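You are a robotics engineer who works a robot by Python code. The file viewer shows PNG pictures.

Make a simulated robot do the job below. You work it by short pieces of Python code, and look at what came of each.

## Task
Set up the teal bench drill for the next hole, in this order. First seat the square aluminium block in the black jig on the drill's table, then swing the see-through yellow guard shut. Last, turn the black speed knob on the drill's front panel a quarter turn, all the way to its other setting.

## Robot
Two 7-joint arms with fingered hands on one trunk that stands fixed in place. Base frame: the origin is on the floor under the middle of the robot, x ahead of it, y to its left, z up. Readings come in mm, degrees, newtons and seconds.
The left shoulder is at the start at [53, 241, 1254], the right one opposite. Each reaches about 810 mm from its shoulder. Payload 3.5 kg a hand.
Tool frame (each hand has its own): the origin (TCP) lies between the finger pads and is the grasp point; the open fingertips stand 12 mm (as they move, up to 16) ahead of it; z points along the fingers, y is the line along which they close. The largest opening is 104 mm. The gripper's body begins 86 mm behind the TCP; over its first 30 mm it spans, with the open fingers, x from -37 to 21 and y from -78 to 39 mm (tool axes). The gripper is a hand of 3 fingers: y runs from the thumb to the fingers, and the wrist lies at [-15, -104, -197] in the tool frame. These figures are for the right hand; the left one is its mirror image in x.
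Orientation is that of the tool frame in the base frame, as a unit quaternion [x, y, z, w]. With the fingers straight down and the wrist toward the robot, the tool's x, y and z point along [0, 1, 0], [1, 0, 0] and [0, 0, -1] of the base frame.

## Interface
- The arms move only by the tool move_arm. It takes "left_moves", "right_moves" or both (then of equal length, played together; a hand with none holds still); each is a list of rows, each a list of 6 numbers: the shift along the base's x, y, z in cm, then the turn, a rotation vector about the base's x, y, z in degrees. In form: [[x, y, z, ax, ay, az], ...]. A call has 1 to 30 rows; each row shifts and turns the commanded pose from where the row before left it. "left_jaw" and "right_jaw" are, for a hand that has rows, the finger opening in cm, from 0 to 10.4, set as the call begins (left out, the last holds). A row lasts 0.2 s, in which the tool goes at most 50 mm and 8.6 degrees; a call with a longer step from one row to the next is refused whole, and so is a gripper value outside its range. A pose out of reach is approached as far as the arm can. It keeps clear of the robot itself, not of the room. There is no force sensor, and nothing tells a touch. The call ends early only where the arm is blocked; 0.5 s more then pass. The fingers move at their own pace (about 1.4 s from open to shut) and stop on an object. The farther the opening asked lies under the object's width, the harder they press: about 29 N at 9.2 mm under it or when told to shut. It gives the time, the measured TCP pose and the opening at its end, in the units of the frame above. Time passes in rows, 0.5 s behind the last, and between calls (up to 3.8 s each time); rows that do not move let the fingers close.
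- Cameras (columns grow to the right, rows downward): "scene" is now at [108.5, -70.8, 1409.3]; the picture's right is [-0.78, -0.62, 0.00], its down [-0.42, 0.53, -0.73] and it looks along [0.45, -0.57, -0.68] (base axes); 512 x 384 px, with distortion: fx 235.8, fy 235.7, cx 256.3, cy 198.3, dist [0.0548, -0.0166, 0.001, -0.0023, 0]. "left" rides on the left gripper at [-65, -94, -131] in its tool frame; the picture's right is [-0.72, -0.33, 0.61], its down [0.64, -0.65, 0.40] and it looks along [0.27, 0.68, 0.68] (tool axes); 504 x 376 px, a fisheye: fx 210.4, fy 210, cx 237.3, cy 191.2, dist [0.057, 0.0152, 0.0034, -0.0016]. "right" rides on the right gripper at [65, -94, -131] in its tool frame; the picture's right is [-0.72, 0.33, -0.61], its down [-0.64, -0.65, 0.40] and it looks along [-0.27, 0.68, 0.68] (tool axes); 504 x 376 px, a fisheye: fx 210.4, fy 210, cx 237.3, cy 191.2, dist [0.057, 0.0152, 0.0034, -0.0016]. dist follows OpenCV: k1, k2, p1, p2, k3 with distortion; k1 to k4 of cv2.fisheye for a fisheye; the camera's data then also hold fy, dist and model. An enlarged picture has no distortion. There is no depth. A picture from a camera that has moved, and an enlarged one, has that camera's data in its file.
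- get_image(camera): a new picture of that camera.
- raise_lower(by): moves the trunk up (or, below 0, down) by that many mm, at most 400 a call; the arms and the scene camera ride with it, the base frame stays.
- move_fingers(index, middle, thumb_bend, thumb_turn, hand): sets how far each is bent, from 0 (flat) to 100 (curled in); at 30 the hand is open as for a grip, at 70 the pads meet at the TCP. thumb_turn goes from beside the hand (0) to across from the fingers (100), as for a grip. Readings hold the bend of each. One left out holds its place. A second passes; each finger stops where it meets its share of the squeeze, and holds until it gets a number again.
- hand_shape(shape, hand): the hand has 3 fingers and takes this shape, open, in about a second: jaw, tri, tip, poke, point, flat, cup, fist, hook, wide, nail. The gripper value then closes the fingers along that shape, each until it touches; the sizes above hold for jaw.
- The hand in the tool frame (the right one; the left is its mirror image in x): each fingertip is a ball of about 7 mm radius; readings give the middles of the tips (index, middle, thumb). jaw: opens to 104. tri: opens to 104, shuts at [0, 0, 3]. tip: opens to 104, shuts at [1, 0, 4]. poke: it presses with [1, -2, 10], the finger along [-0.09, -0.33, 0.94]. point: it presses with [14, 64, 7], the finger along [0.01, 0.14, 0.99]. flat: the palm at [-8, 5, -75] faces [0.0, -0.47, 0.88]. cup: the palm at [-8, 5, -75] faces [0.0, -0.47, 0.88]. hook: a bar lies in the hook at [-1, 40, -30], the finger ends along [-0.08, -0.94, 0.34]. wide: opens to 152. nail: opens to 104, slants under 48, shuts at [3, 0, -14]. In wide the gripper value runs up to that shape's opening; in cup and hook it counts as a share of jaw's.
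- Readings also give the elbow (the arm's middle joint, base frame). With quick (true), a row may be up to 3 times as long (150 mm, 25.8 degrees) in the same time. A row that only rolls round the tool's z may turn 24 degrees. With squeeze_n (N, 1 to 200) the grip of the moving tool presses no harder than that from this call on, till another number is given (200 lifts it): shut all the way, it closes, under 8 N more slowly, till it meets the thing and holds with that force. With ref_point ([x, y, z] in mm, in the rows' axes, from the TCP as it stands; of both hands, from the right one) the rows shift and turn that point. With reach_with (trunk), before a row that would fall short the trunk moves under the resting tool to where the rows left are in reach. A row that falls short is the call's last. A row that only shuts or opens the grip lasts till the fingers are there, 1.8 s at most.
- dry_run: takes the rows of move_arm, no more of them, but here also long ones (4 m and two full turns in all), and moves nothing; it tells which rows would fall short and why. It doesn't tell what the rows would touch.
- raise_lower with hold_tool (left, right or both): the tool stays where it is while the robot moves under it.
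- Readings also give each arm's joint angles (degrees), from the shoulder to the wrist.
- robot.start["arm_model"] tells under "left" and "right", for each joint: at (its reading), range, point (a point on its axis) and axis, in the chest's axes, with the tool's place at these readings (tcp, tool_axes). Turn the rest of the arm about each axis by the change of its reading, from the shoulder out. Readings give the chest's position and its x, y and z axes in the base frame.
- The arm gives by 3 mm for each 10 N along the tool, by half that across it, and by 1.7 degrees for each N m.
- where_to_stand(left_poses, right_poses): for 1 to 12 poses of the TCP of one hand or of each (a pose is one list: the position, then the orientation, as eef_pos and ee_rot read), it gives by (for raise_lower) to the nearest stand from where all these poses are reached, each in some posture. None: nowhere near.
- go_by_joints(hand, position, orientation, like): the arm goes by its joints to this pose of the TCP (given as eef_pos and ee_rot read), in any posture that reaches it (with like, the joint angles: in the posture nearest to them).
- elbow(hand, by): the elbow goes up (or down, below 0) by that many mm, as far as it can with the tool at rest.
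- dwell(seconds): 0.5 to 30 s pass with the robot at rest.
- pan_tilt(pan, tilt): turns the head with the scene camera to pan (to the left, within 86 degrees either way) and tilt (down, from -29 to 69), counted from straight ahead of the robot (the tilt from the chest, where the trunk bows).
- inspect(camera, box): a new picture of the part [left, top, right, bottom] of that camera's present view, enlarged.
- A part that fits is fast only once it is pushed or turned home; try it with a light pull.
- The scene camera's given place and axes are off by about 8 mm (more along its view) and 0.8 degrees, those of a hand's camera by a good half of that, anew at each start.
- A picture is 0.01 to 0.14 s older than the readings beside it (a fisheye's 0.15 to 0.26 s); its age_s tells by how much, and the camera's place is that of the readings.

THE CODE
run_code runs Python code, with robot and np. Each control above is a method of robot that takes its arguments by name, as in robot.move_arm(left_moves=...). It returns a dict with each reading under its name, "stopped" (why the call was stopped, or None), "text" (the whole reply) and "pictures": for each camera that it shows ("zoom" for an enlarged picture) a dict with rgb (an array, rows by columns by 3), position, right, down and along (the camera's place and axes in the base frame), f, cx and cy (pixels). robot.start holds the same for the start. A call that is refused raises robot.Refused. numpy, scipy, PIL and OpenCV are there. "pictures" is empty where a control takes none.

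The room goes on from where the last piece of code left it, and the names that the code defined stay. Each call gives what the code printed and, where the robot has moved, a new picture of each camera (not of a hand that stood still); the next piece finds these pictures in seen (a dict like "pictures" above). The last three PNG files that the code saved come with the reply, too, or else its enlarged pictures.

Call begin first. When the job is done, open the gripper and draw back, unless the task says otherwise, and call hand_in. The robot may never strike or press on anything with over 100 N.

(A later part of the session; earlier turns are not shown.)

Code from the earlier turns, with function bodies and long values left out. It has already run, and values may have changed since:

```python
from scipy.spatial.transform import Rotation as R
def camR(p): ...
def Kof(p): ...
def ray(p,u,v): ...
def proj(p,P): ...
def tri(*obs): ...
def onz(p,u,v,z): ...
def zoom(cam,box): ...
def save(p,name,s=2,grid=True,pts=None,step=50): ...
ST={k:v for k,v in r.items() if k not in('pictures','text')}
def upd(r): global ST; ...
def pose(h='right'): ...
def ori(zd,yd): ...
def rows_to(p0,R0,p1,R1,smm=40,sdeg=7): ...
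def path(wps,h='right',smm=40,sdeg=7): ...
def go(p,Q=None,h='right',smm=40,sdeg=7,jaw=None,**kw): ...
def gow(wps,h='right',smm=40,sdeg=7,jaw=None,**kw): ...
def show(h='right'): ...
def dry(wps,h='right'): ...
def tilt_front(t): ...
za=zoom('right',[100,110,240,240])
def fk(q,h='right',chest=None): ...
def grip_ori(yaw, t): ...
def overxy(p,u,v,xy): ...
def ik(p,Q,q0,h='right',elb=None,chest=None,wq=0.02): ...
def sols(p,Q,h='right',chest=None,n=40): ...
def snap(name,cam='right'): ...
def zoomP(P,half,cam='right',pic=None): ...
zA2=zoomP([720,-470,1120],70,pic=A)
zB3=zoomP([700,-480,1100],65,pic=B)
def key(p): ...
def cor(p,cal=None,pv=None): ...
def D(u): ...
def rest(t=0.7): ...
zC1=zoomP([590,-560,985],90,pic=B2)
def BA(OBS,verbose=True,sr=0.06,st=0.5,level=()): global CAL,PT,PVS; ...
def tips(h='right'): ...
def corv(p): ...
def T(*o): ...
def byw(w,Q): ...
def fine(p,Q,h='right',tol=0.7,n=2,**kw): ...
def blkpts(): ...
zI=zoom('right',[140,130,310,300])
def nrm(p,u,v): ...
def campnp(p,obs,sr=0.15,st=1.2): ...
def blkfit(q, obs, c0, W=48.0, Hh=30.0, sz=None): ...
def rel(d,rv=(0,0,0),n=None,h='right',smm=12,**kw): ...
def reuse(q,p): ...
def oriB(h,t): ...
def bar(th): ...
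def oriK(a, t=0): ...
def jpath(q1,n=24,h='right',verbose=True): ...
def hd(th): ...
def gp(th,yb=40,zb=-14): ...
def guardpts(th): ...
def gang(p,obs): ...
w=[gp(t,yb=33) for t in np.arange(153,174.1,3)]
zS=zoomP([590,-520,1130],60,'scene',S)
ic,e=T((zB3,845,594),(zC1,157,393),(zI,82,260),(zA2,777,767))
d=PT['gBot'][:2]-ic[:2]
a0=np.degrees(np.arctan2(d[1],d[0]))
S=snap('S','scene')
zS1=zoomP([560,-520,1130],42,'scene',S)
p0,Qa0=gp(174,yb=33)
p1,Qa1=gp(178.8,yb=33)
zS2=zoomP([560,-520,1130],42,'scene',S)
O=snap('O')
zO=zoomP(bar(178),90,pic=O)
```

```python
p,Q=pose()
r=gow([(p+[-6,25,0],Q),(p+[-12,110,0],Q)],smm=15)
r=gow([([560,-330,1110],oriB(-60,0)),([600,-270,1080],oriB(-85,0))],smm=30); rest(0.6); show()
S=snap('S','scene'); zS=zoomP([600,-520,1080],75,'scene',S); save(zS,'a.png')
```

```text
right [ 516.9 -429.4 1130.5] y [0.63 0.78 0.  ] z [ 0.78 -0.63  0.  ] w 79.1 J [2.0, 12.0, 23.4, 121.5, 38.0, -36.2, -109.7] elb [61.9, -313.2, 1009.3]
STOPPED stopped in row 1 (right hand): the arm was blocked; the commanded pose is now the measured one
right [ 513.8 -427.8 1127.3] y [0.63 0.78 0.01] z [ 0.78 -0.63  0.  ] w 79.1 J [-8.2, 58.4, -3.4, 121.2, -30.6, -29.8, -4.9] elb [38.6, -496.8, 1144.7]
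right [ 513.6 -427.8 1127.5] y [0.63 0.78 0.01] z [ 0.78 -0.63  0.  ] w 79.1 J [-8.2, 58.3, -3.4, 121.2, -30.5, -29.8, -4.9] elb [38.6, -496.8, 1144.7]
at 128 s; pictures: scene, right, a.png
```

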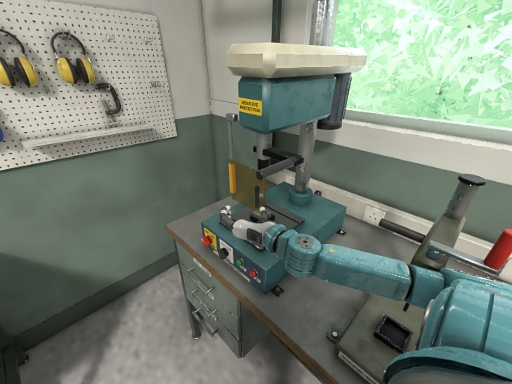

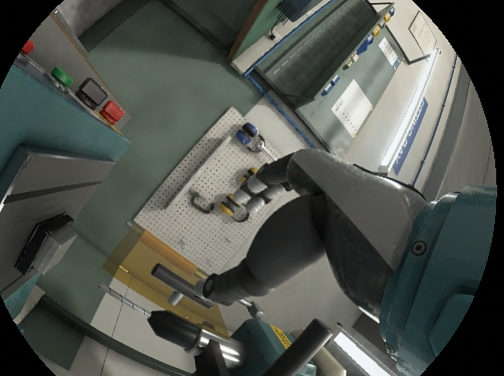

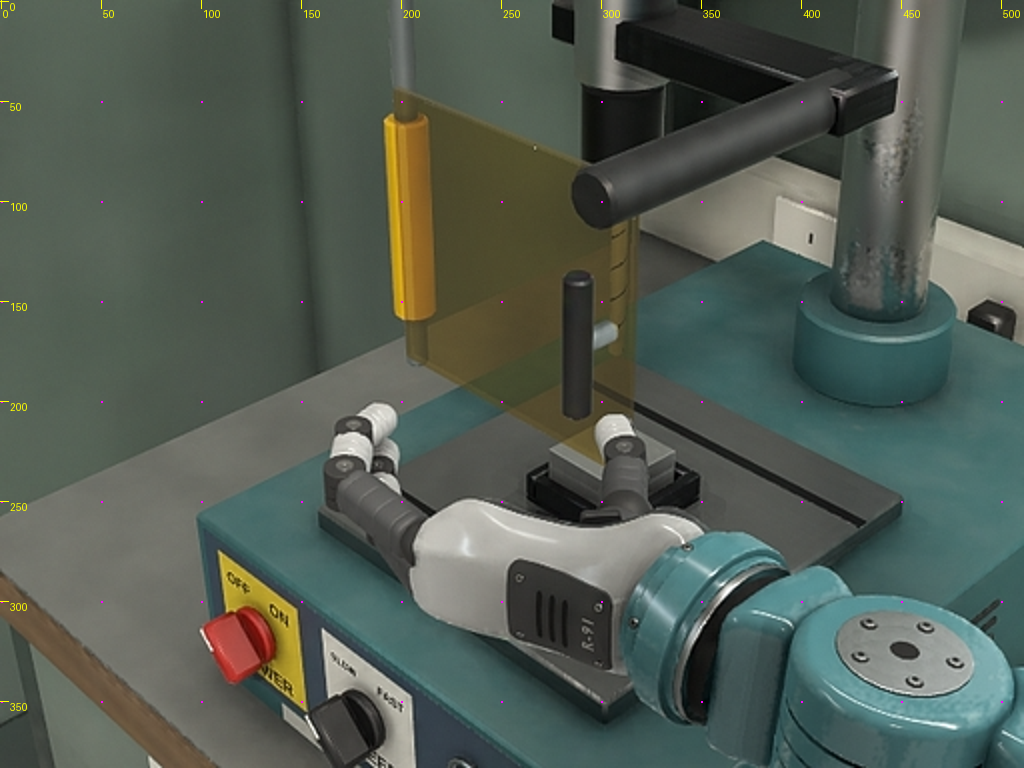

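```python
r=upd(robot.elbow(hand='right',by=-130)); rest(0.5); show()
upd(robot.pan_tilt(pan=-65,tilt=42)); rest(0.5)
S=snap('S','scene'); zT=zoom('scene',[270,80,430,200]); save(zT,'a.png')
```

```text
right [ 514.  -428.1 1127.3] y [0.62 0.78 0.01] z [ 0.78 -0.62  0.  ] w 79.1 J [-0.5, 16.5, 20.4, 121.2, 34.5, -32.1, -102.1] elb [49.1, -337.0, 1017.8]
at 132 s; pictures: scene, a.png
```

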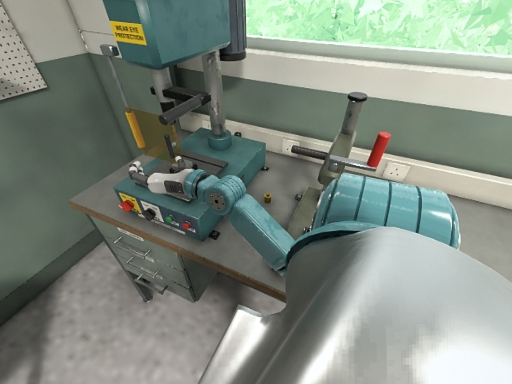

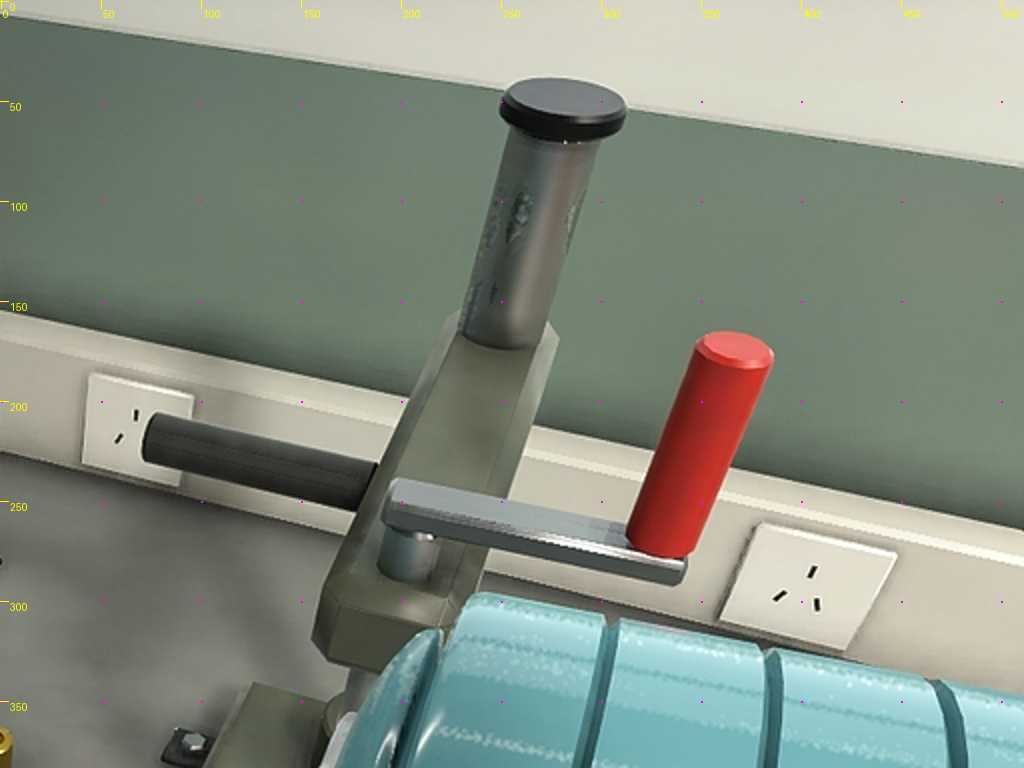

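```python
for i in range(8):
    r=rel([17,26,0],n=1)
    print(ST['right_eef_pos'],ST['right_elbow'],ST['right_joint angles'])
    if r['stopped'] or ST['right_elbow'][1]<-390: break
upd(robot.pan_tilt(pan=-45,tilt=30)); rest(0.5)
```

```text
[529.6, -402.0, 1127.2] [66.4, -310.7, 1010.7] [3.3, 11.9, 16.9, 120.7, 27.9, -33.6, -101.6]
[548.1, -374.0, 1128.4] [84.9, -302.5, 1009.5] [6.2, 10.6, 11.4, 119.4, 18.6, -33.4, -95.3]
[563.3, -346.5, 1128.0] [101.4, -291.7, 1013.5] [8.9, 9.4, 6.5, 117.5, 10.1, -33.2, -89.4]
[582.5, -321.7, 1129.6] [113.2, -284.7, 1013.5] [12.1, 8.1, 1.9, 114.5, 2.2, -32.9, -83.9]
[599.9, -296.0, 1127.5] [132.7, -275.4, 1016.4] [15.2, 6.9, -2.6, 111.0, -5.7, -32.5, -77.8]
[616.9, -270.8, 1130.0] [146.0, -267.3, 1023.5] [18.8, 5.4, -6.9, 106.9, -13.2, -32.6, -71.6]
[634.4, -243.2, 1130.4] [166.2, -254.4, 1028.7] [22.4, 4.1, -11.0, 102.3, -20.5, -32.9, -64.9]
[649.4, -219.4, 1130.5] [181.1, -250.3, 1039.1] [25.9, 3.1, -14.9, 97.7, -27.0, -33.3, -58.2]
at 139 s; pictures: scene, right
```

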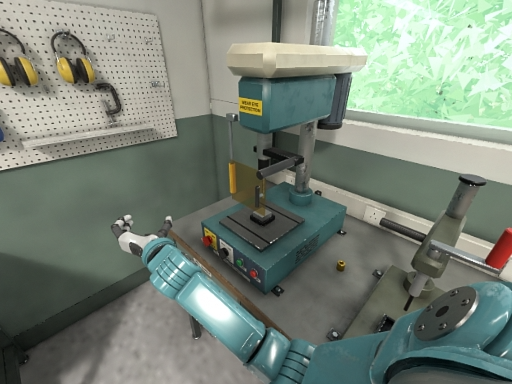

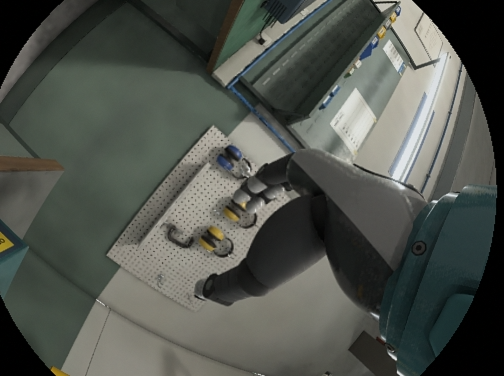

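```python
q1,e=ik(np.array([615,-265,1100.]),oriK(-20),ST['right_joint angles']);print(q1,e)
w=jpath(q1,n=12)
for wp in w:
    r=gow([wp],smm=45,sdeg=8.4) if 0 else upd(robot.move_arm(right_moves=path([wp],smm=45,sdeg=8.4)))
    if r['stopped']: break
show()
r=upd(robot.raise_lower(by=-180)); rest(0.6); show(); print(ST['chest position'],ST['chest axes'])
```

```text
[ 47.8   -9.6  -22.32  59.15 -66.74 -82.71 -31.61] 0.025970527997663875
elb [ 208. -233. 1052.] wr [ 460. -153. 1142.] tcp [ 662. -235. 1093.] cam [ 497. -197. 1055.]
elb [ 230. -215. 1070.] wr [ 485. -125. 1143.] tcp [ 658. -250. 1074.] cam [ 501. -179. 1054.]
elb [ 251. -197. 1090.] wr [ 506.  -96. 1145.] tcp [ 641. -261. 1077.] cam [ 503. -157. 1060.]
elb [ 268. -180. 1113.] wr [ 522.  -68. 1150.] tcp [ 615. -265. 1100.] cam [ 504. -134. 1071.]
right [ 614.1 -264.4 1100. ] y [ 0.94 -0.   -0.34] z [-0.   -1.   -0.01] w 79.1 J [52.8, -1.7, -39.5, 58.7, -49.6, -91.6, -25.9] elb [284.3, -213.2, 1130.5]
right [ 614.7 -265.4  920. ] y [ 0.94 -0.   -0.35] z [-0. -1. -0.] w 79.1 J [48.8, -2.8, -31.6, 77.5, -60.5, -93.2, -36.9] elb [293.4, -212.4, 899.7]
[72.2, -0.6, 1128.1] [[0.98, 0.0, -0.1991], [0.0, 1.0, 0.0], [0.1991, 0.0, 0.98]]
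at 150 s; pictures: scene, right, left
```

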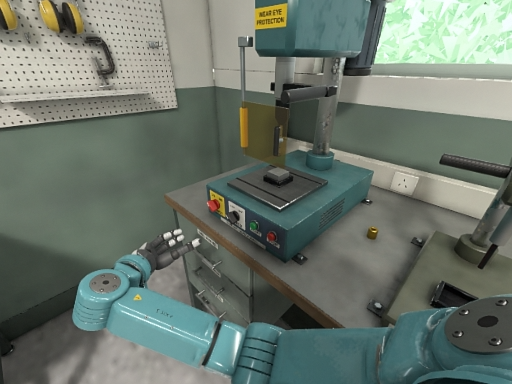

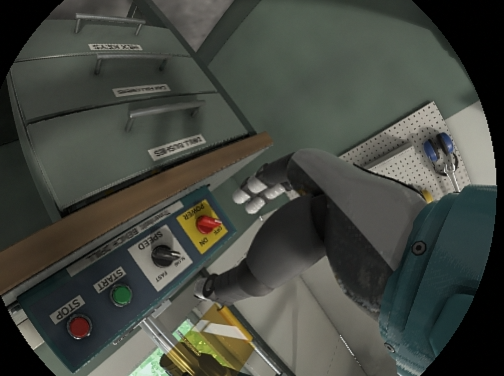

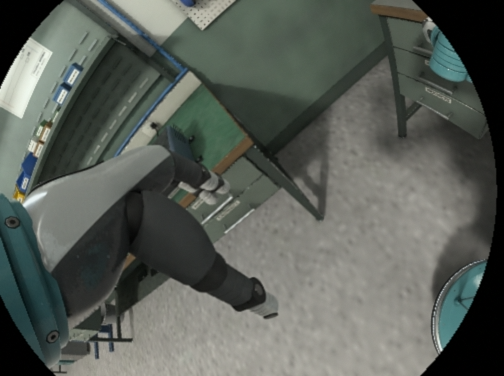

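```python
K1=snap('K1'); zK1=zoomP([617,-420,910],36,pic=K1); save(cor(zK1),'a.png',pts=[PT['wTL'],PT['wTR']])
S=snap('S','scene'); zS=zoomP([630,-420,910],42,'scene',S); save(zS,'c.png')
Qk=oriK(-45)
p,Q=pose()
for wp in [([660,-290,930],oriK(-32)),([690,-320,930],oriK(-45))]:
    r=gow([wp],smm=25)
rest(0.7); show()
K2=snap('K2'); zK2=zoomP([617,-420,910],45,pic=K2); save(cor(zK2),'b.png',pts=[PT['wTL'],PT['wTR']])
```

```text
right [ 659.8 -289.1  929.6] y [ 0.85 -0.   -0.52] z [-0. -1.  0.] w 79.1 J [60.7, -1.0, -32.4, 63.2, -47.5, -93.1, -42.3] elb [335.1, -220.7, 944.9]
right [ 688.4 -318.7  932.1] y [ 0.7  -0.   -0.71] z [-0. -1.  0.] w 79.1 J [71.6, -1.4, -31.3, 44.9, -37.8, -89.9, -50.1] elb [368.1, -217.5, 997.0]
right [ 688.4 -318.7  932. ] y [ 0.7  -0.   -0.71] z [-0. -1.  0.] w 79.1 J [71.5, -1.3, -31.3, 45.2, -37.7, -89.9, -50.2] elb [363.9, -219.0, 994.3]
at 153 s; pictures: scene, right, a.png, c.png, b.png
```

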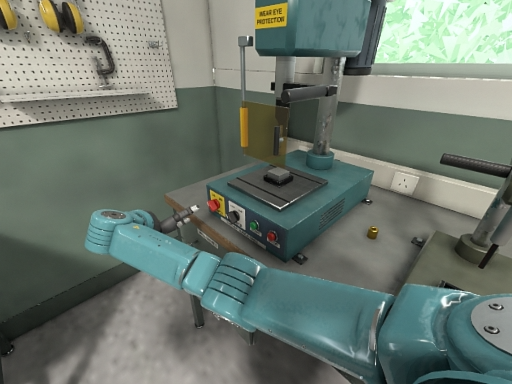

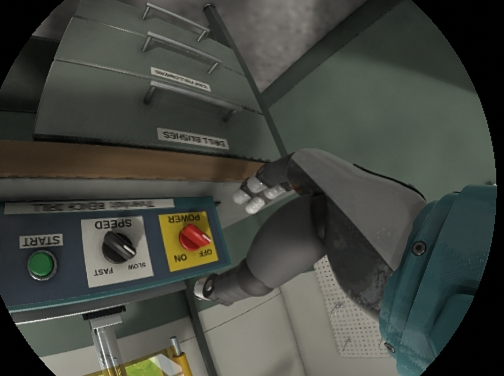

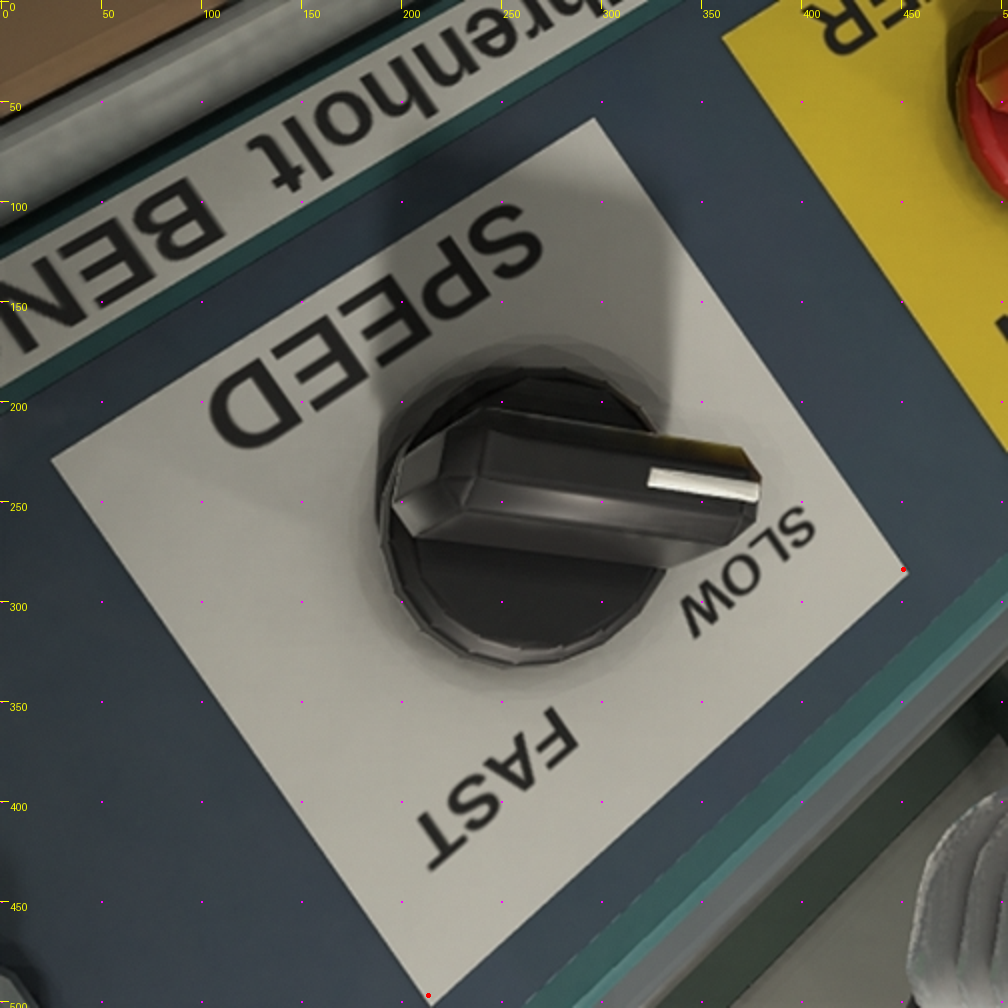

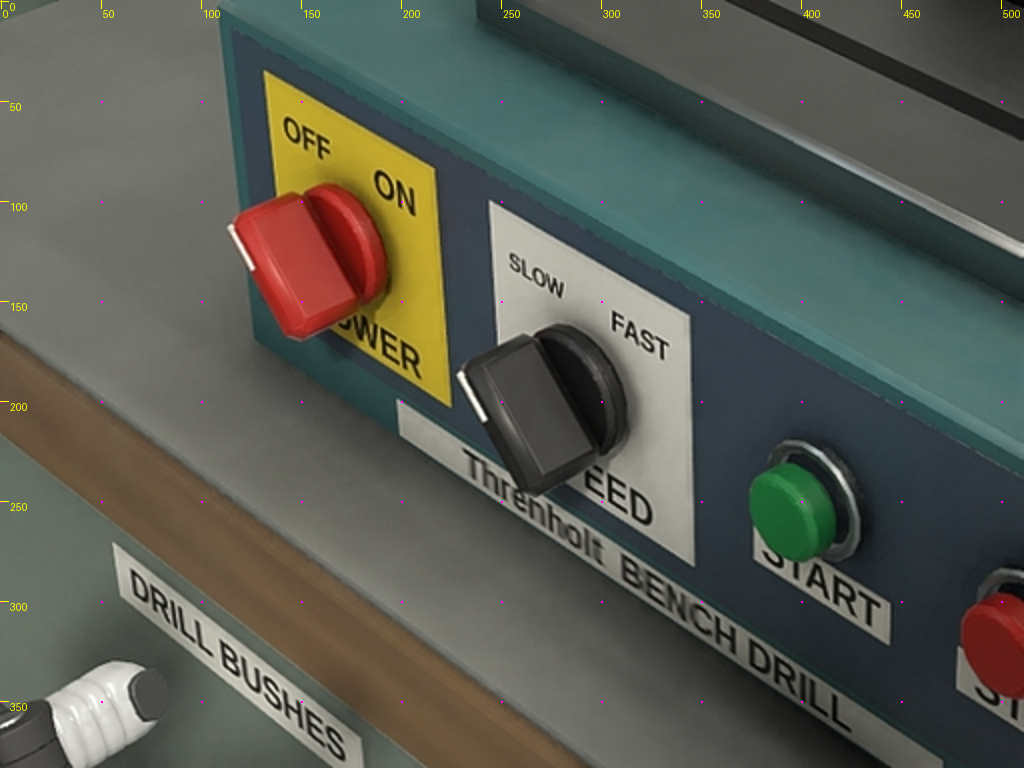

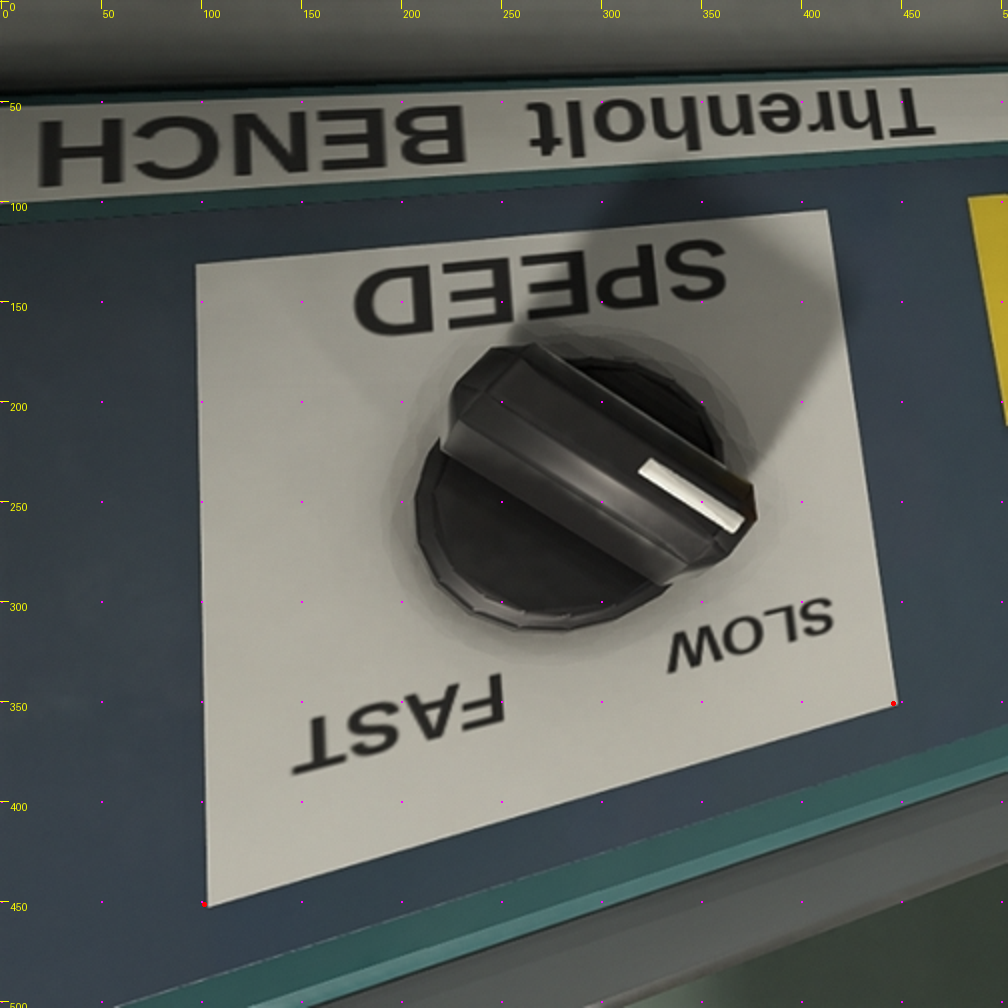

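```python
def ony(p,u,v,y):
    o,d=ray(p,D(u),D(v)); return o+d*(y-o[1])/d[1]
L1=[(908,573),(433,1007),(51,460),(594,118)]; L2=[(898,705),(208,908),(196,265),(827,210)]
for a,b in zip(L1,L2): print(ony(cor(zK1),*a,-428),ony(cor(zK2),*b,-428))
LAB=[[652.8,-428,947],[581.3,-428,947],[581.3,-428,875.3],[652.8,-428,875.3]]
qK1=campnp(zK1,[(P,*a) for P,a in zip(LAB,L1)]); qK2=campnp(zK2,[(P,*a) for P,a in zip(LAB,L2)])
qC1=corv(zC1)
print('mark outer',tri((qK1,D(759),D(493)),(qK2,D(740),D(526))), 'inner',tri((qK1,D(650),D(477)),(qK2,D(645),D(465))))
print('with za',tri((qK1,D(759),D(493)),(qK2,D(740),D(526)),(corv(za),D(124),D(469))))
from scipy.optimize import least_squares as lsq
for q,pts_ in((qK1,[(381,520),(400,600),(450,648),(520,667),(590,650),(650,597),(540,366),(470,378),(610,385)]),(qK2,[(416,500),(430,565),(480,612),(550,631),(620,617),(665,588),(720,440),(680,385),(600,358)])):
    P=np.array([ony(q,*a,-425) for a in pts_])[:,[0,2]]
    s=lsq(lambda x:np.linalg.norm(P-x[:2],axis=1)-x[2],[617,911,18]); print('disc',s.x,s.fun)
```

```text
[ 652.74 -428.    947.84] [ 653.07 -428.    947.36]
[ 580.82 -428.    948.15] [ 581.43 -428.    947.42]
[ 580.64 -428.    876.01] [ 581.36 -428.    875.77]
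[ 652.7  -428.    875.92] [ 653.03 -428.    875.62]
pv [ 0.03 -0.01 -0.1  -0.74 -0.32  1.76] res [ 0.2  0.5 -0.1 -0.3  0.3 -0.2 -0.5  0.2]
pv [ 0.02  0.01 -0.07 -0.23 -0.2   0.25] res [-0.1  0.1  0.1  0.1  0.1 -0.3 -0.2  0. ]
mark outer (array([ 628.63, -397.47,  922.85]), array([0.05, 0.05])) inner (array([ 619.54, -397.38,  913.78]), array([0.04, 0.04]))
with za (array([ 628.61, -397.51,  922.83]), array([0.05, 0.07, 0.08]))
disc [617.84 910.97  17.24] [-0.03  0.09 -0.08 -0.08 -0.02  0.14 -0.22  0.22 -0.01]
disc [617.63 910.51  16.93] [ 0.02 -0.07 -0.11  0.18  0.15 -0.19 -0.04  0.04  0.02]
at 153 s; pictures: none, as the robot has not moved
```

```python
KA=np.array([617.2,-407,911.4])
def kp(a,y=-407,off=2.0):
    Q=oriK(a); return (np.array([KA[0],y,KA[2]])+off*Q.as_matrix()[:,0],Q)
dry([kp(-45,-370),kp(-45)]+[kp(a) for a in(-20,0,25,50)])
q=np.array(ST['right_joint angles'])
for a in(-45,-20,0,25,50):
    q,e=ik(*kp(a),q); print(a,np.round(q),round(e,2),np.round(fk(q)[0][3]))
r=go(*kp(-45,-345),smm=25,jaw=3.8); rest(0.5)
r=go(*kp(-45,-378),smm=15); rest(0.7); show(); print(ST['right_fingertips'])
def est(h='right',pic=None):
    p,Q=pose(h); a=[p,fk(ST[h+'_joint angles'],h)[2]]
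    if pic is not None: a.append(pic['position']-Q.apply([65,-94,-131]))
    print('est',*a); return np.mean(a,0)
K3=snap('K3'); zK3=zoomP([617,-400,911],62,pic=K3); save(cor(zK3),'a.png',pts=LAB+tips()); est(pic=K3); print(kp(-45,-378)[0])
```

```text
every row is in reach
right fingertips at the last pose, as now bent (base frame): [[655.0, -412.0, 941.0], [642.0, -412.0, 952.0], [589.0, -412.0, 872.0]]
-45 [ 52.  16. -27.  81. -34. -96. -59.] 0.01 [ 303. -309.  916.]
-20 [ 45.  18. -28.  86. -45. -86. -36.] 0.01 [ 275. -321.  894.]
0 [ 42.  19. -31.  85. -57. -81. -13.] 0.01 [ 261. -326.  886.]
25 [ 43.  19. -36.  77. -72. -82.  19.] 0.01 [ 262. -324.  886.]
50 [ 47.  16. -40.  60. -84. -91.  50.] 0.01 [ 283. -305.  896.]
right [ 615.6 -346.   908.9] y [ 0.71  0.01 -0.71] z [ 0. -1. -0.] w 36.3 J [53.9, 9.0, -31.0, 78.5, -38.0, -100.4, -57.3] elb [313.4, -273.2, 915.3]
right [ 617.4 -378.4  911.2] y [ 0.71  0.   -0.71] z [-0. -1. -0.] w 37.4 J [53.4, 12.3, -28.8, 79.4, -36.2, -98.2, -58.4] elb [312.4, -290.2, 916.0]
right [ 617.3 -378.6  911.1] y [ 0.71  0.   -0.71] z [-0. -1. -0.] w 37.4 J [53.4, 12.3, -28.8, 79.4, -36.2, -98.2, -58.4] elb [312.4, -290.2, 916.0]
[[6.9, 26.6, 3.7], [-10.7, 26.1, 3.9], [0.0, -26.3, 3.0]]
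est [ 617.3 -378.6  911.1] [ 617.52 -378.76  910.15] [ 617.9  -377.9   910.37]
[ 615.79 -378.    909.99]
at 157 s; pictures: scene, right, a.png
```

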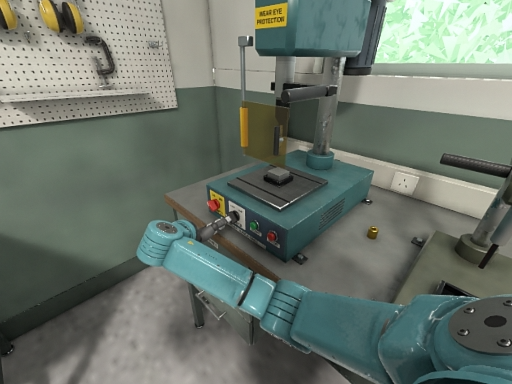

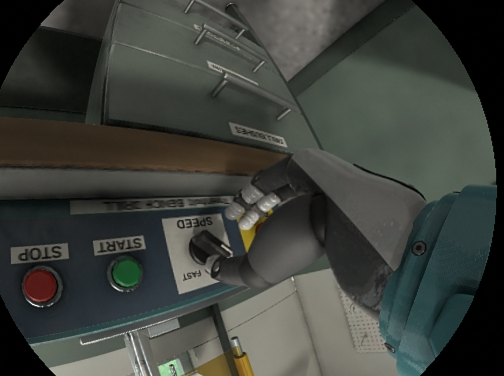

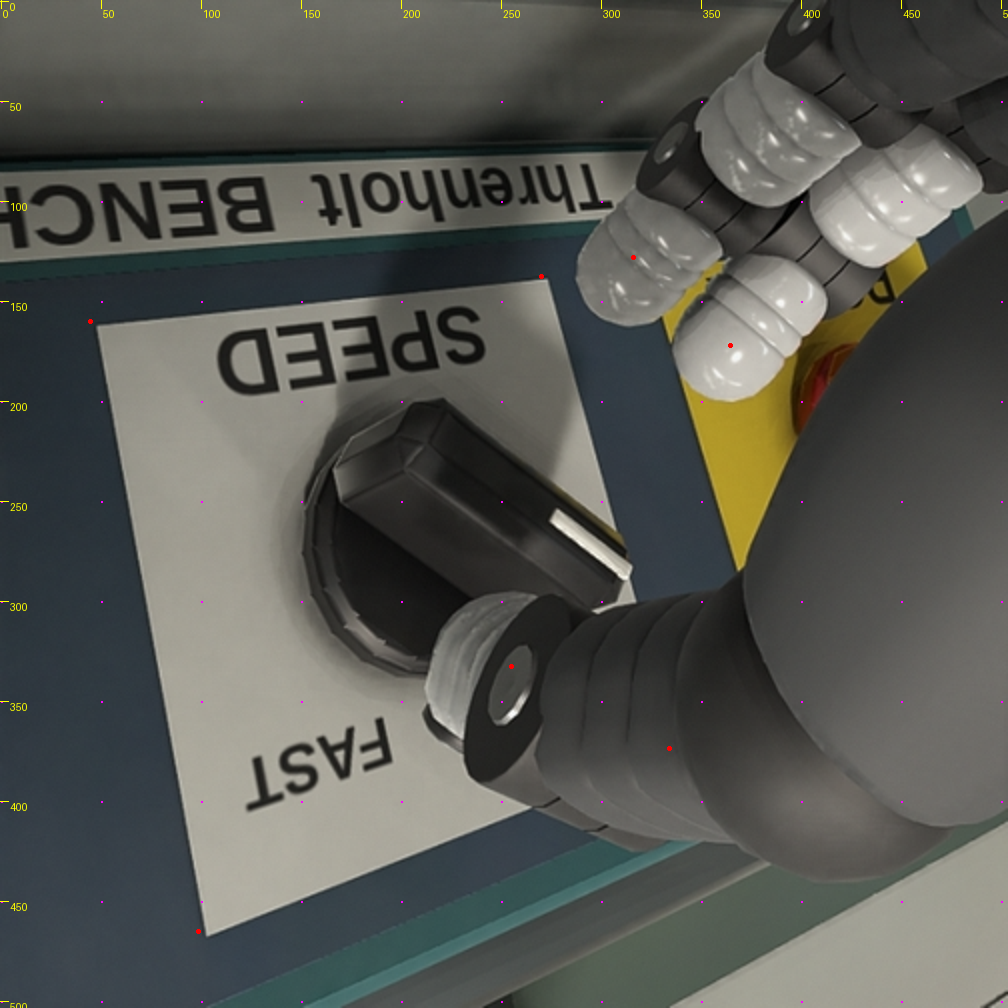

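```python
print('bench edge',onz(corv(za),D(0),D(350),851),onz(corv(za),D(140),D(1000),851))
r=upd(robot.elbow(hand='right',by=-35)); rest(0.5); show()
e=est(); d=kp(-45,-406.5)[0]-e; print(d)
r=rel(d,n=4); rest(0.7); show()
K4=snap('K4'); zK4=zoomP([617,-410,911],55,pic=K4); save(cor(zK4),'a.png',pts=LAB+tips()); est(pic=K4)
S=snap('S','scene'); zS=zoomP([620,-410,910],42,'scene',S); save(zS,'b.png')
```

```text
bench edge [ 731.7  -377.95  851.  ] [ 424.17 -374.06  851.  ]
right [ 617.3 -378.5  911.1] y [ 0.71  0.   -0.71] z [-0.   -1.   -0.01] w 37.4 J [50.7, 6.7, -20.5, 79.3, -44.3, -93.9, -63.4] elb [303.8, -262.7, 905.9]
est [ 617.3 -378.5  911.1] [ 617.15 -378.76  909.66]
[ -1.44 -27.87  -0.4 ]
right [ 615.1 -405.5  909.2] y [ 0.71  0.   -0.71] z [-0.   -1.   -0.01] w 37.4 J [49.8, 9.5, -18.6, 80.5, -42.3, -92.0, -64.5] elb [299.5, -282.6, 905.3]
est [ 615.1 -405.5  909.2] [ 615.99 -405.52  908.75] [ 615.22 -406.28  908.39]
at 160 s; pictures: scene, right, a.png, b.png
```

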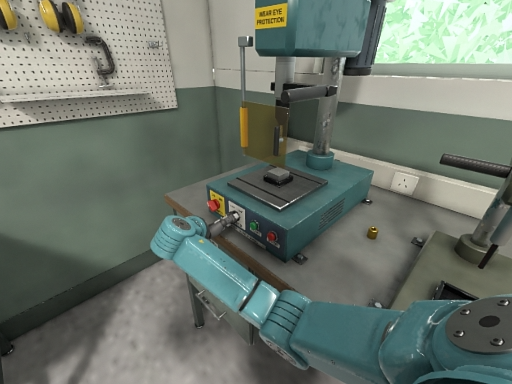

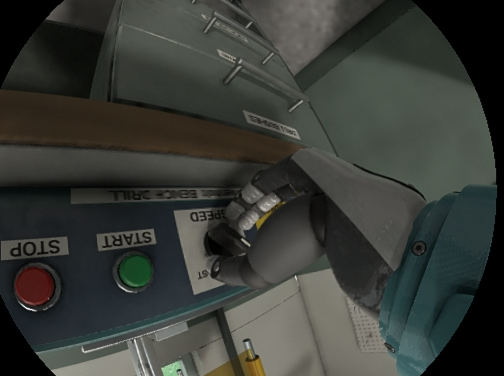

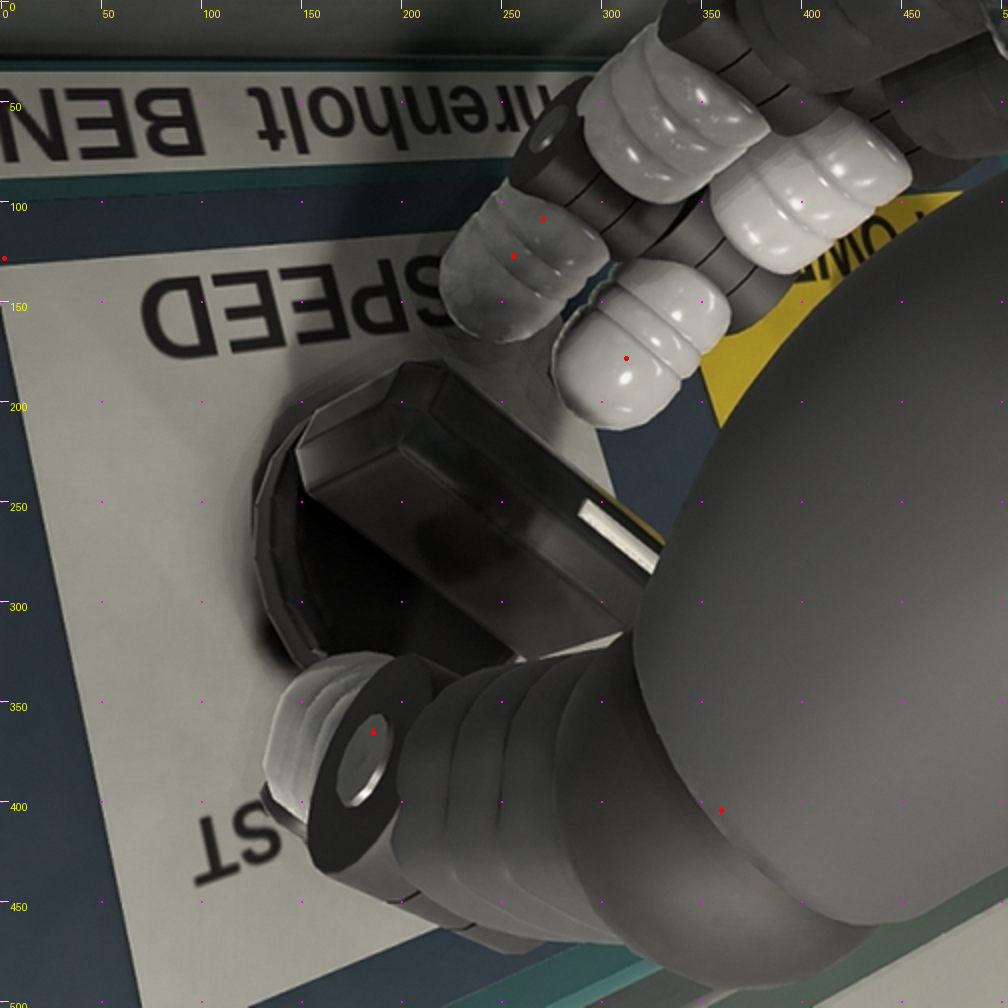

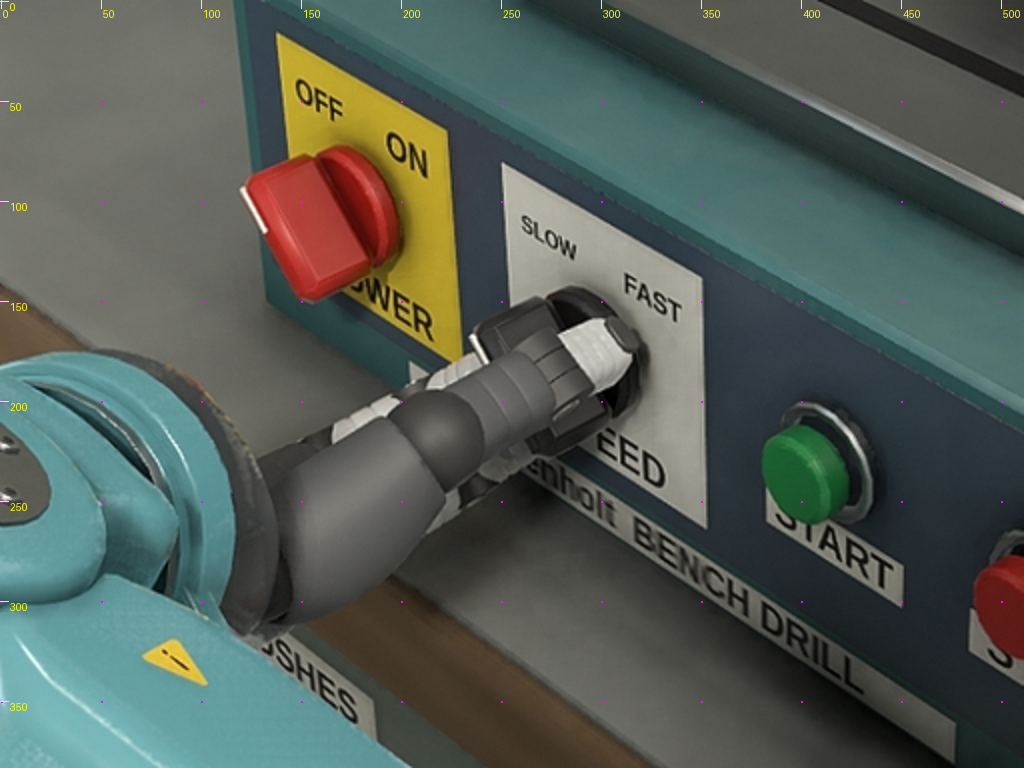

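```python
rel([0,0,0.8],n=1)
r=upd(robot.move_arm(right_moves=[[0]*6],right_jaw=0,squeeze_n=25)); rest(0.6); show(); print(ST['right_fingertips'])
K5=snap('K5'); zK5=zoomP([617,-410,911],55,pic=K5); save(cor(zK5),'a.png',pts=LAB)
turned=0
def turn(deg,n=3):
    global turned
    off=R.from_euler('y',-turned,degrees=True).apply([1.6,0,1.7])
    r=upd(robot.move_arm(right_moves=[[0,0,0,0,-deg/n,0]]*n,ref_point=off.tolist())); turned+=deg
    el=ST['right_elbow']; print(turned,'edge dist',np.hypot(el[1]+376,max(0,el[2]-851))); show(); return r
r=turn(15)
if not r['stopped']: r=turn(15)
rest(0.6)
K6=snap('K6'); zK6=zoomP([617,-410,911],55,pic=K6); save(cor(zK6),'b.png',pts=LAB)
```

```text
right [ 614.3 -406.1  910.2] y [ 0.71  0.   -0.71] z [-0.   -1.   -0.01] w 5.9 J [49.7, 9.6, -18.5, 80.8, -42.2, -92.1, -64.7] elb [298.9, -283.1, 904.3]
[[5.1, 11.2, 4.1], [-11.7, 10.9, 4.3], [-0.1, -8.7, 2.2]]
15 edge dist 91.81573939145731
right [ 614.6 -406.   909.7] y [ 0.87  0.   -0.5 ] z [-0.   -1.   -0.01] w 5.8 J [45.7, 12.6, -21.3, 85.4, -45.2, -86.8, -50.1] elb [278.2, -294.2, 892.7]
30 edge dist 82.15625356599463
right [ 617.3 -406.6  908.7] y [ 0.97  0.   -0.26] z [ 0. -1. -0.] w 5.4 J [42.0, 13.6, -22.3, 86.6, -52.7, -80.3, -34.3] elb [262.6, -299.4, 880.7]
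at 166 s; pictures: scene, right, a.png, b.png
```

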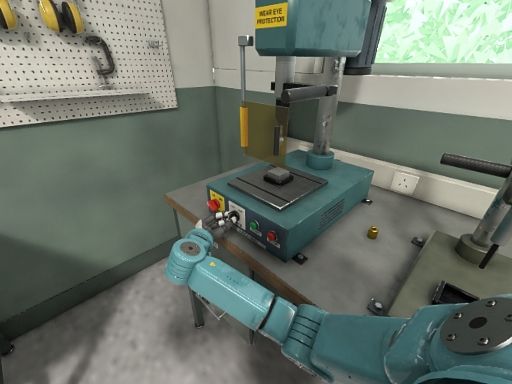

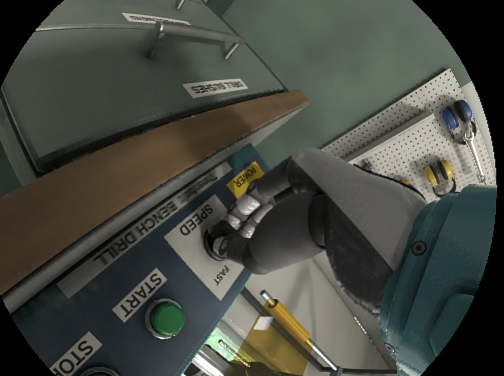

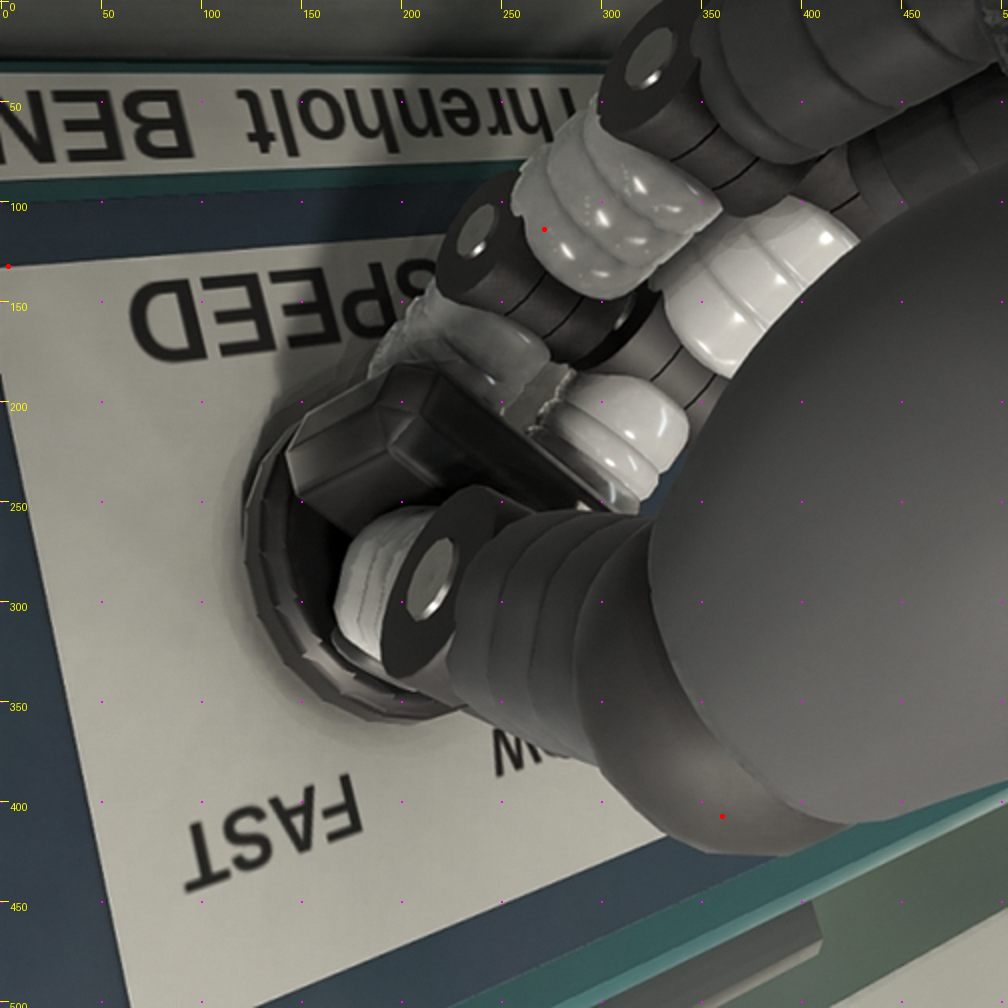

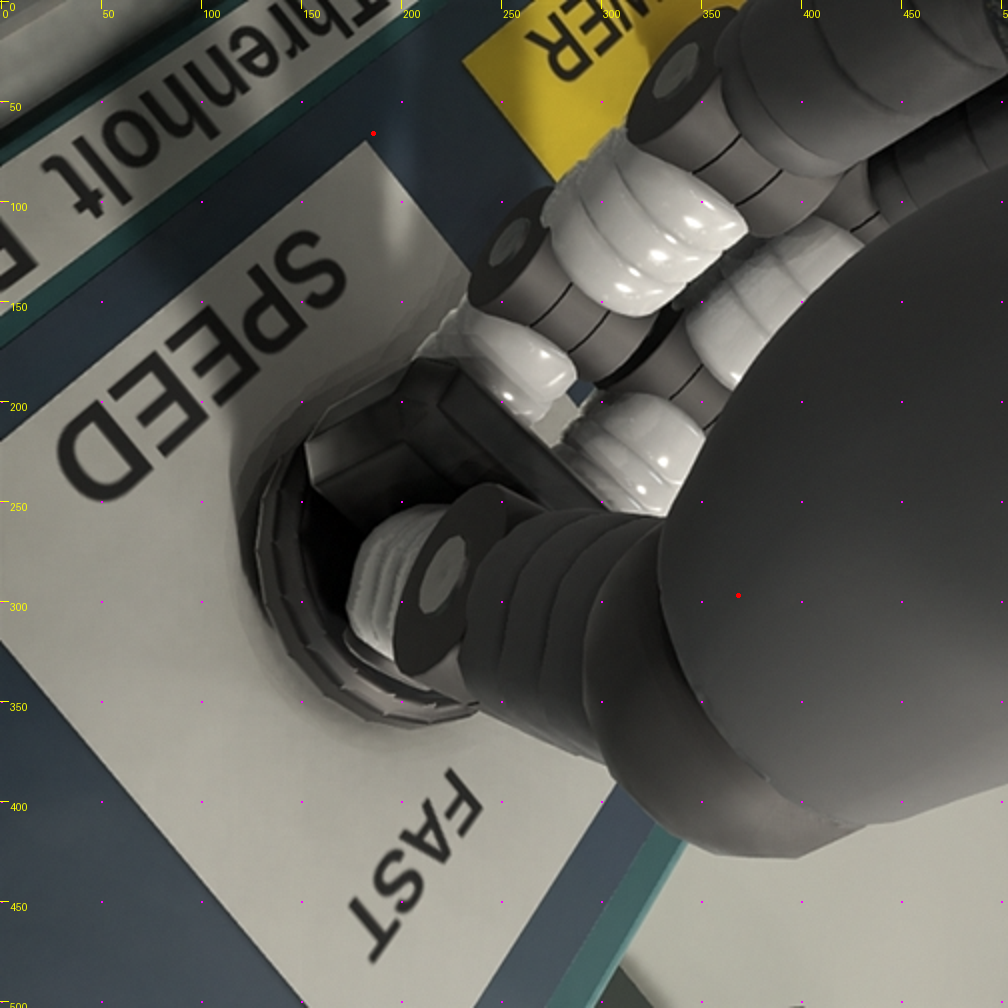

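```python
r=upd(robot.elbow(hand='right',by=-15)); show()
for i in range(3):
    r=turn(15); el=ST['right_elbow']
    if r['stopped'] or np.hypot(el[1]+376,max(0,el[2]-851))<72: break
rest(0.6)
K7=snap('K7'); zK7=zoomP([617,-410,911],55,pic=K7); save(cor(zK7),'a.png',pts=LAB)
S=snap('S','scene'); zS=zoomP([620,-410,910],42,'scene',S); save(zS,'b.png')
```

```text
right [ 616.7 -406.2  909.2] y [ 0.97 -0.   -0.26] z [-0. -1. -0.] w 4.8 J [40.0, 7.3, -14.5, 86.5, -58.8, -74.4, -38.3] elb [258.3, -272.6, 873.6]
45 edge dist 81.24949230610613
right [ 617.  -406.1  908.7] y [1. 0. 0.] z [ 0. -1. -0.] w 5.4 J [39.0, 12.8, -21.7, 85.3, -63.6, -74.4, -17.1] elb [253.2, -297.2, 870.8]
60 edge dist 83.37247747308463
right [ 617.1 -406.3  908.9] y [ 0.97 -0.    0.26] z [-0.   -1.   -0.01] w 5.3 J [38.4, 13.0, -23.4, 81.2, -74.0, -73.5, 2.8] elb [248.3, -294.4, 868.1]
75 edge dist 82.8440100429717
right [ 619.4 -406.8  909.8] y [ 0.87 -0.    0.5 ] z [ 0. -1. -0.] w 5.4 J [39.6, 13.0, -25.7, 74.3, -84.0, -76.2, 23.6] elb [255.3, -296.8, 875.3]
at 170 s; pictures: scene, right, a.png, b.png
```

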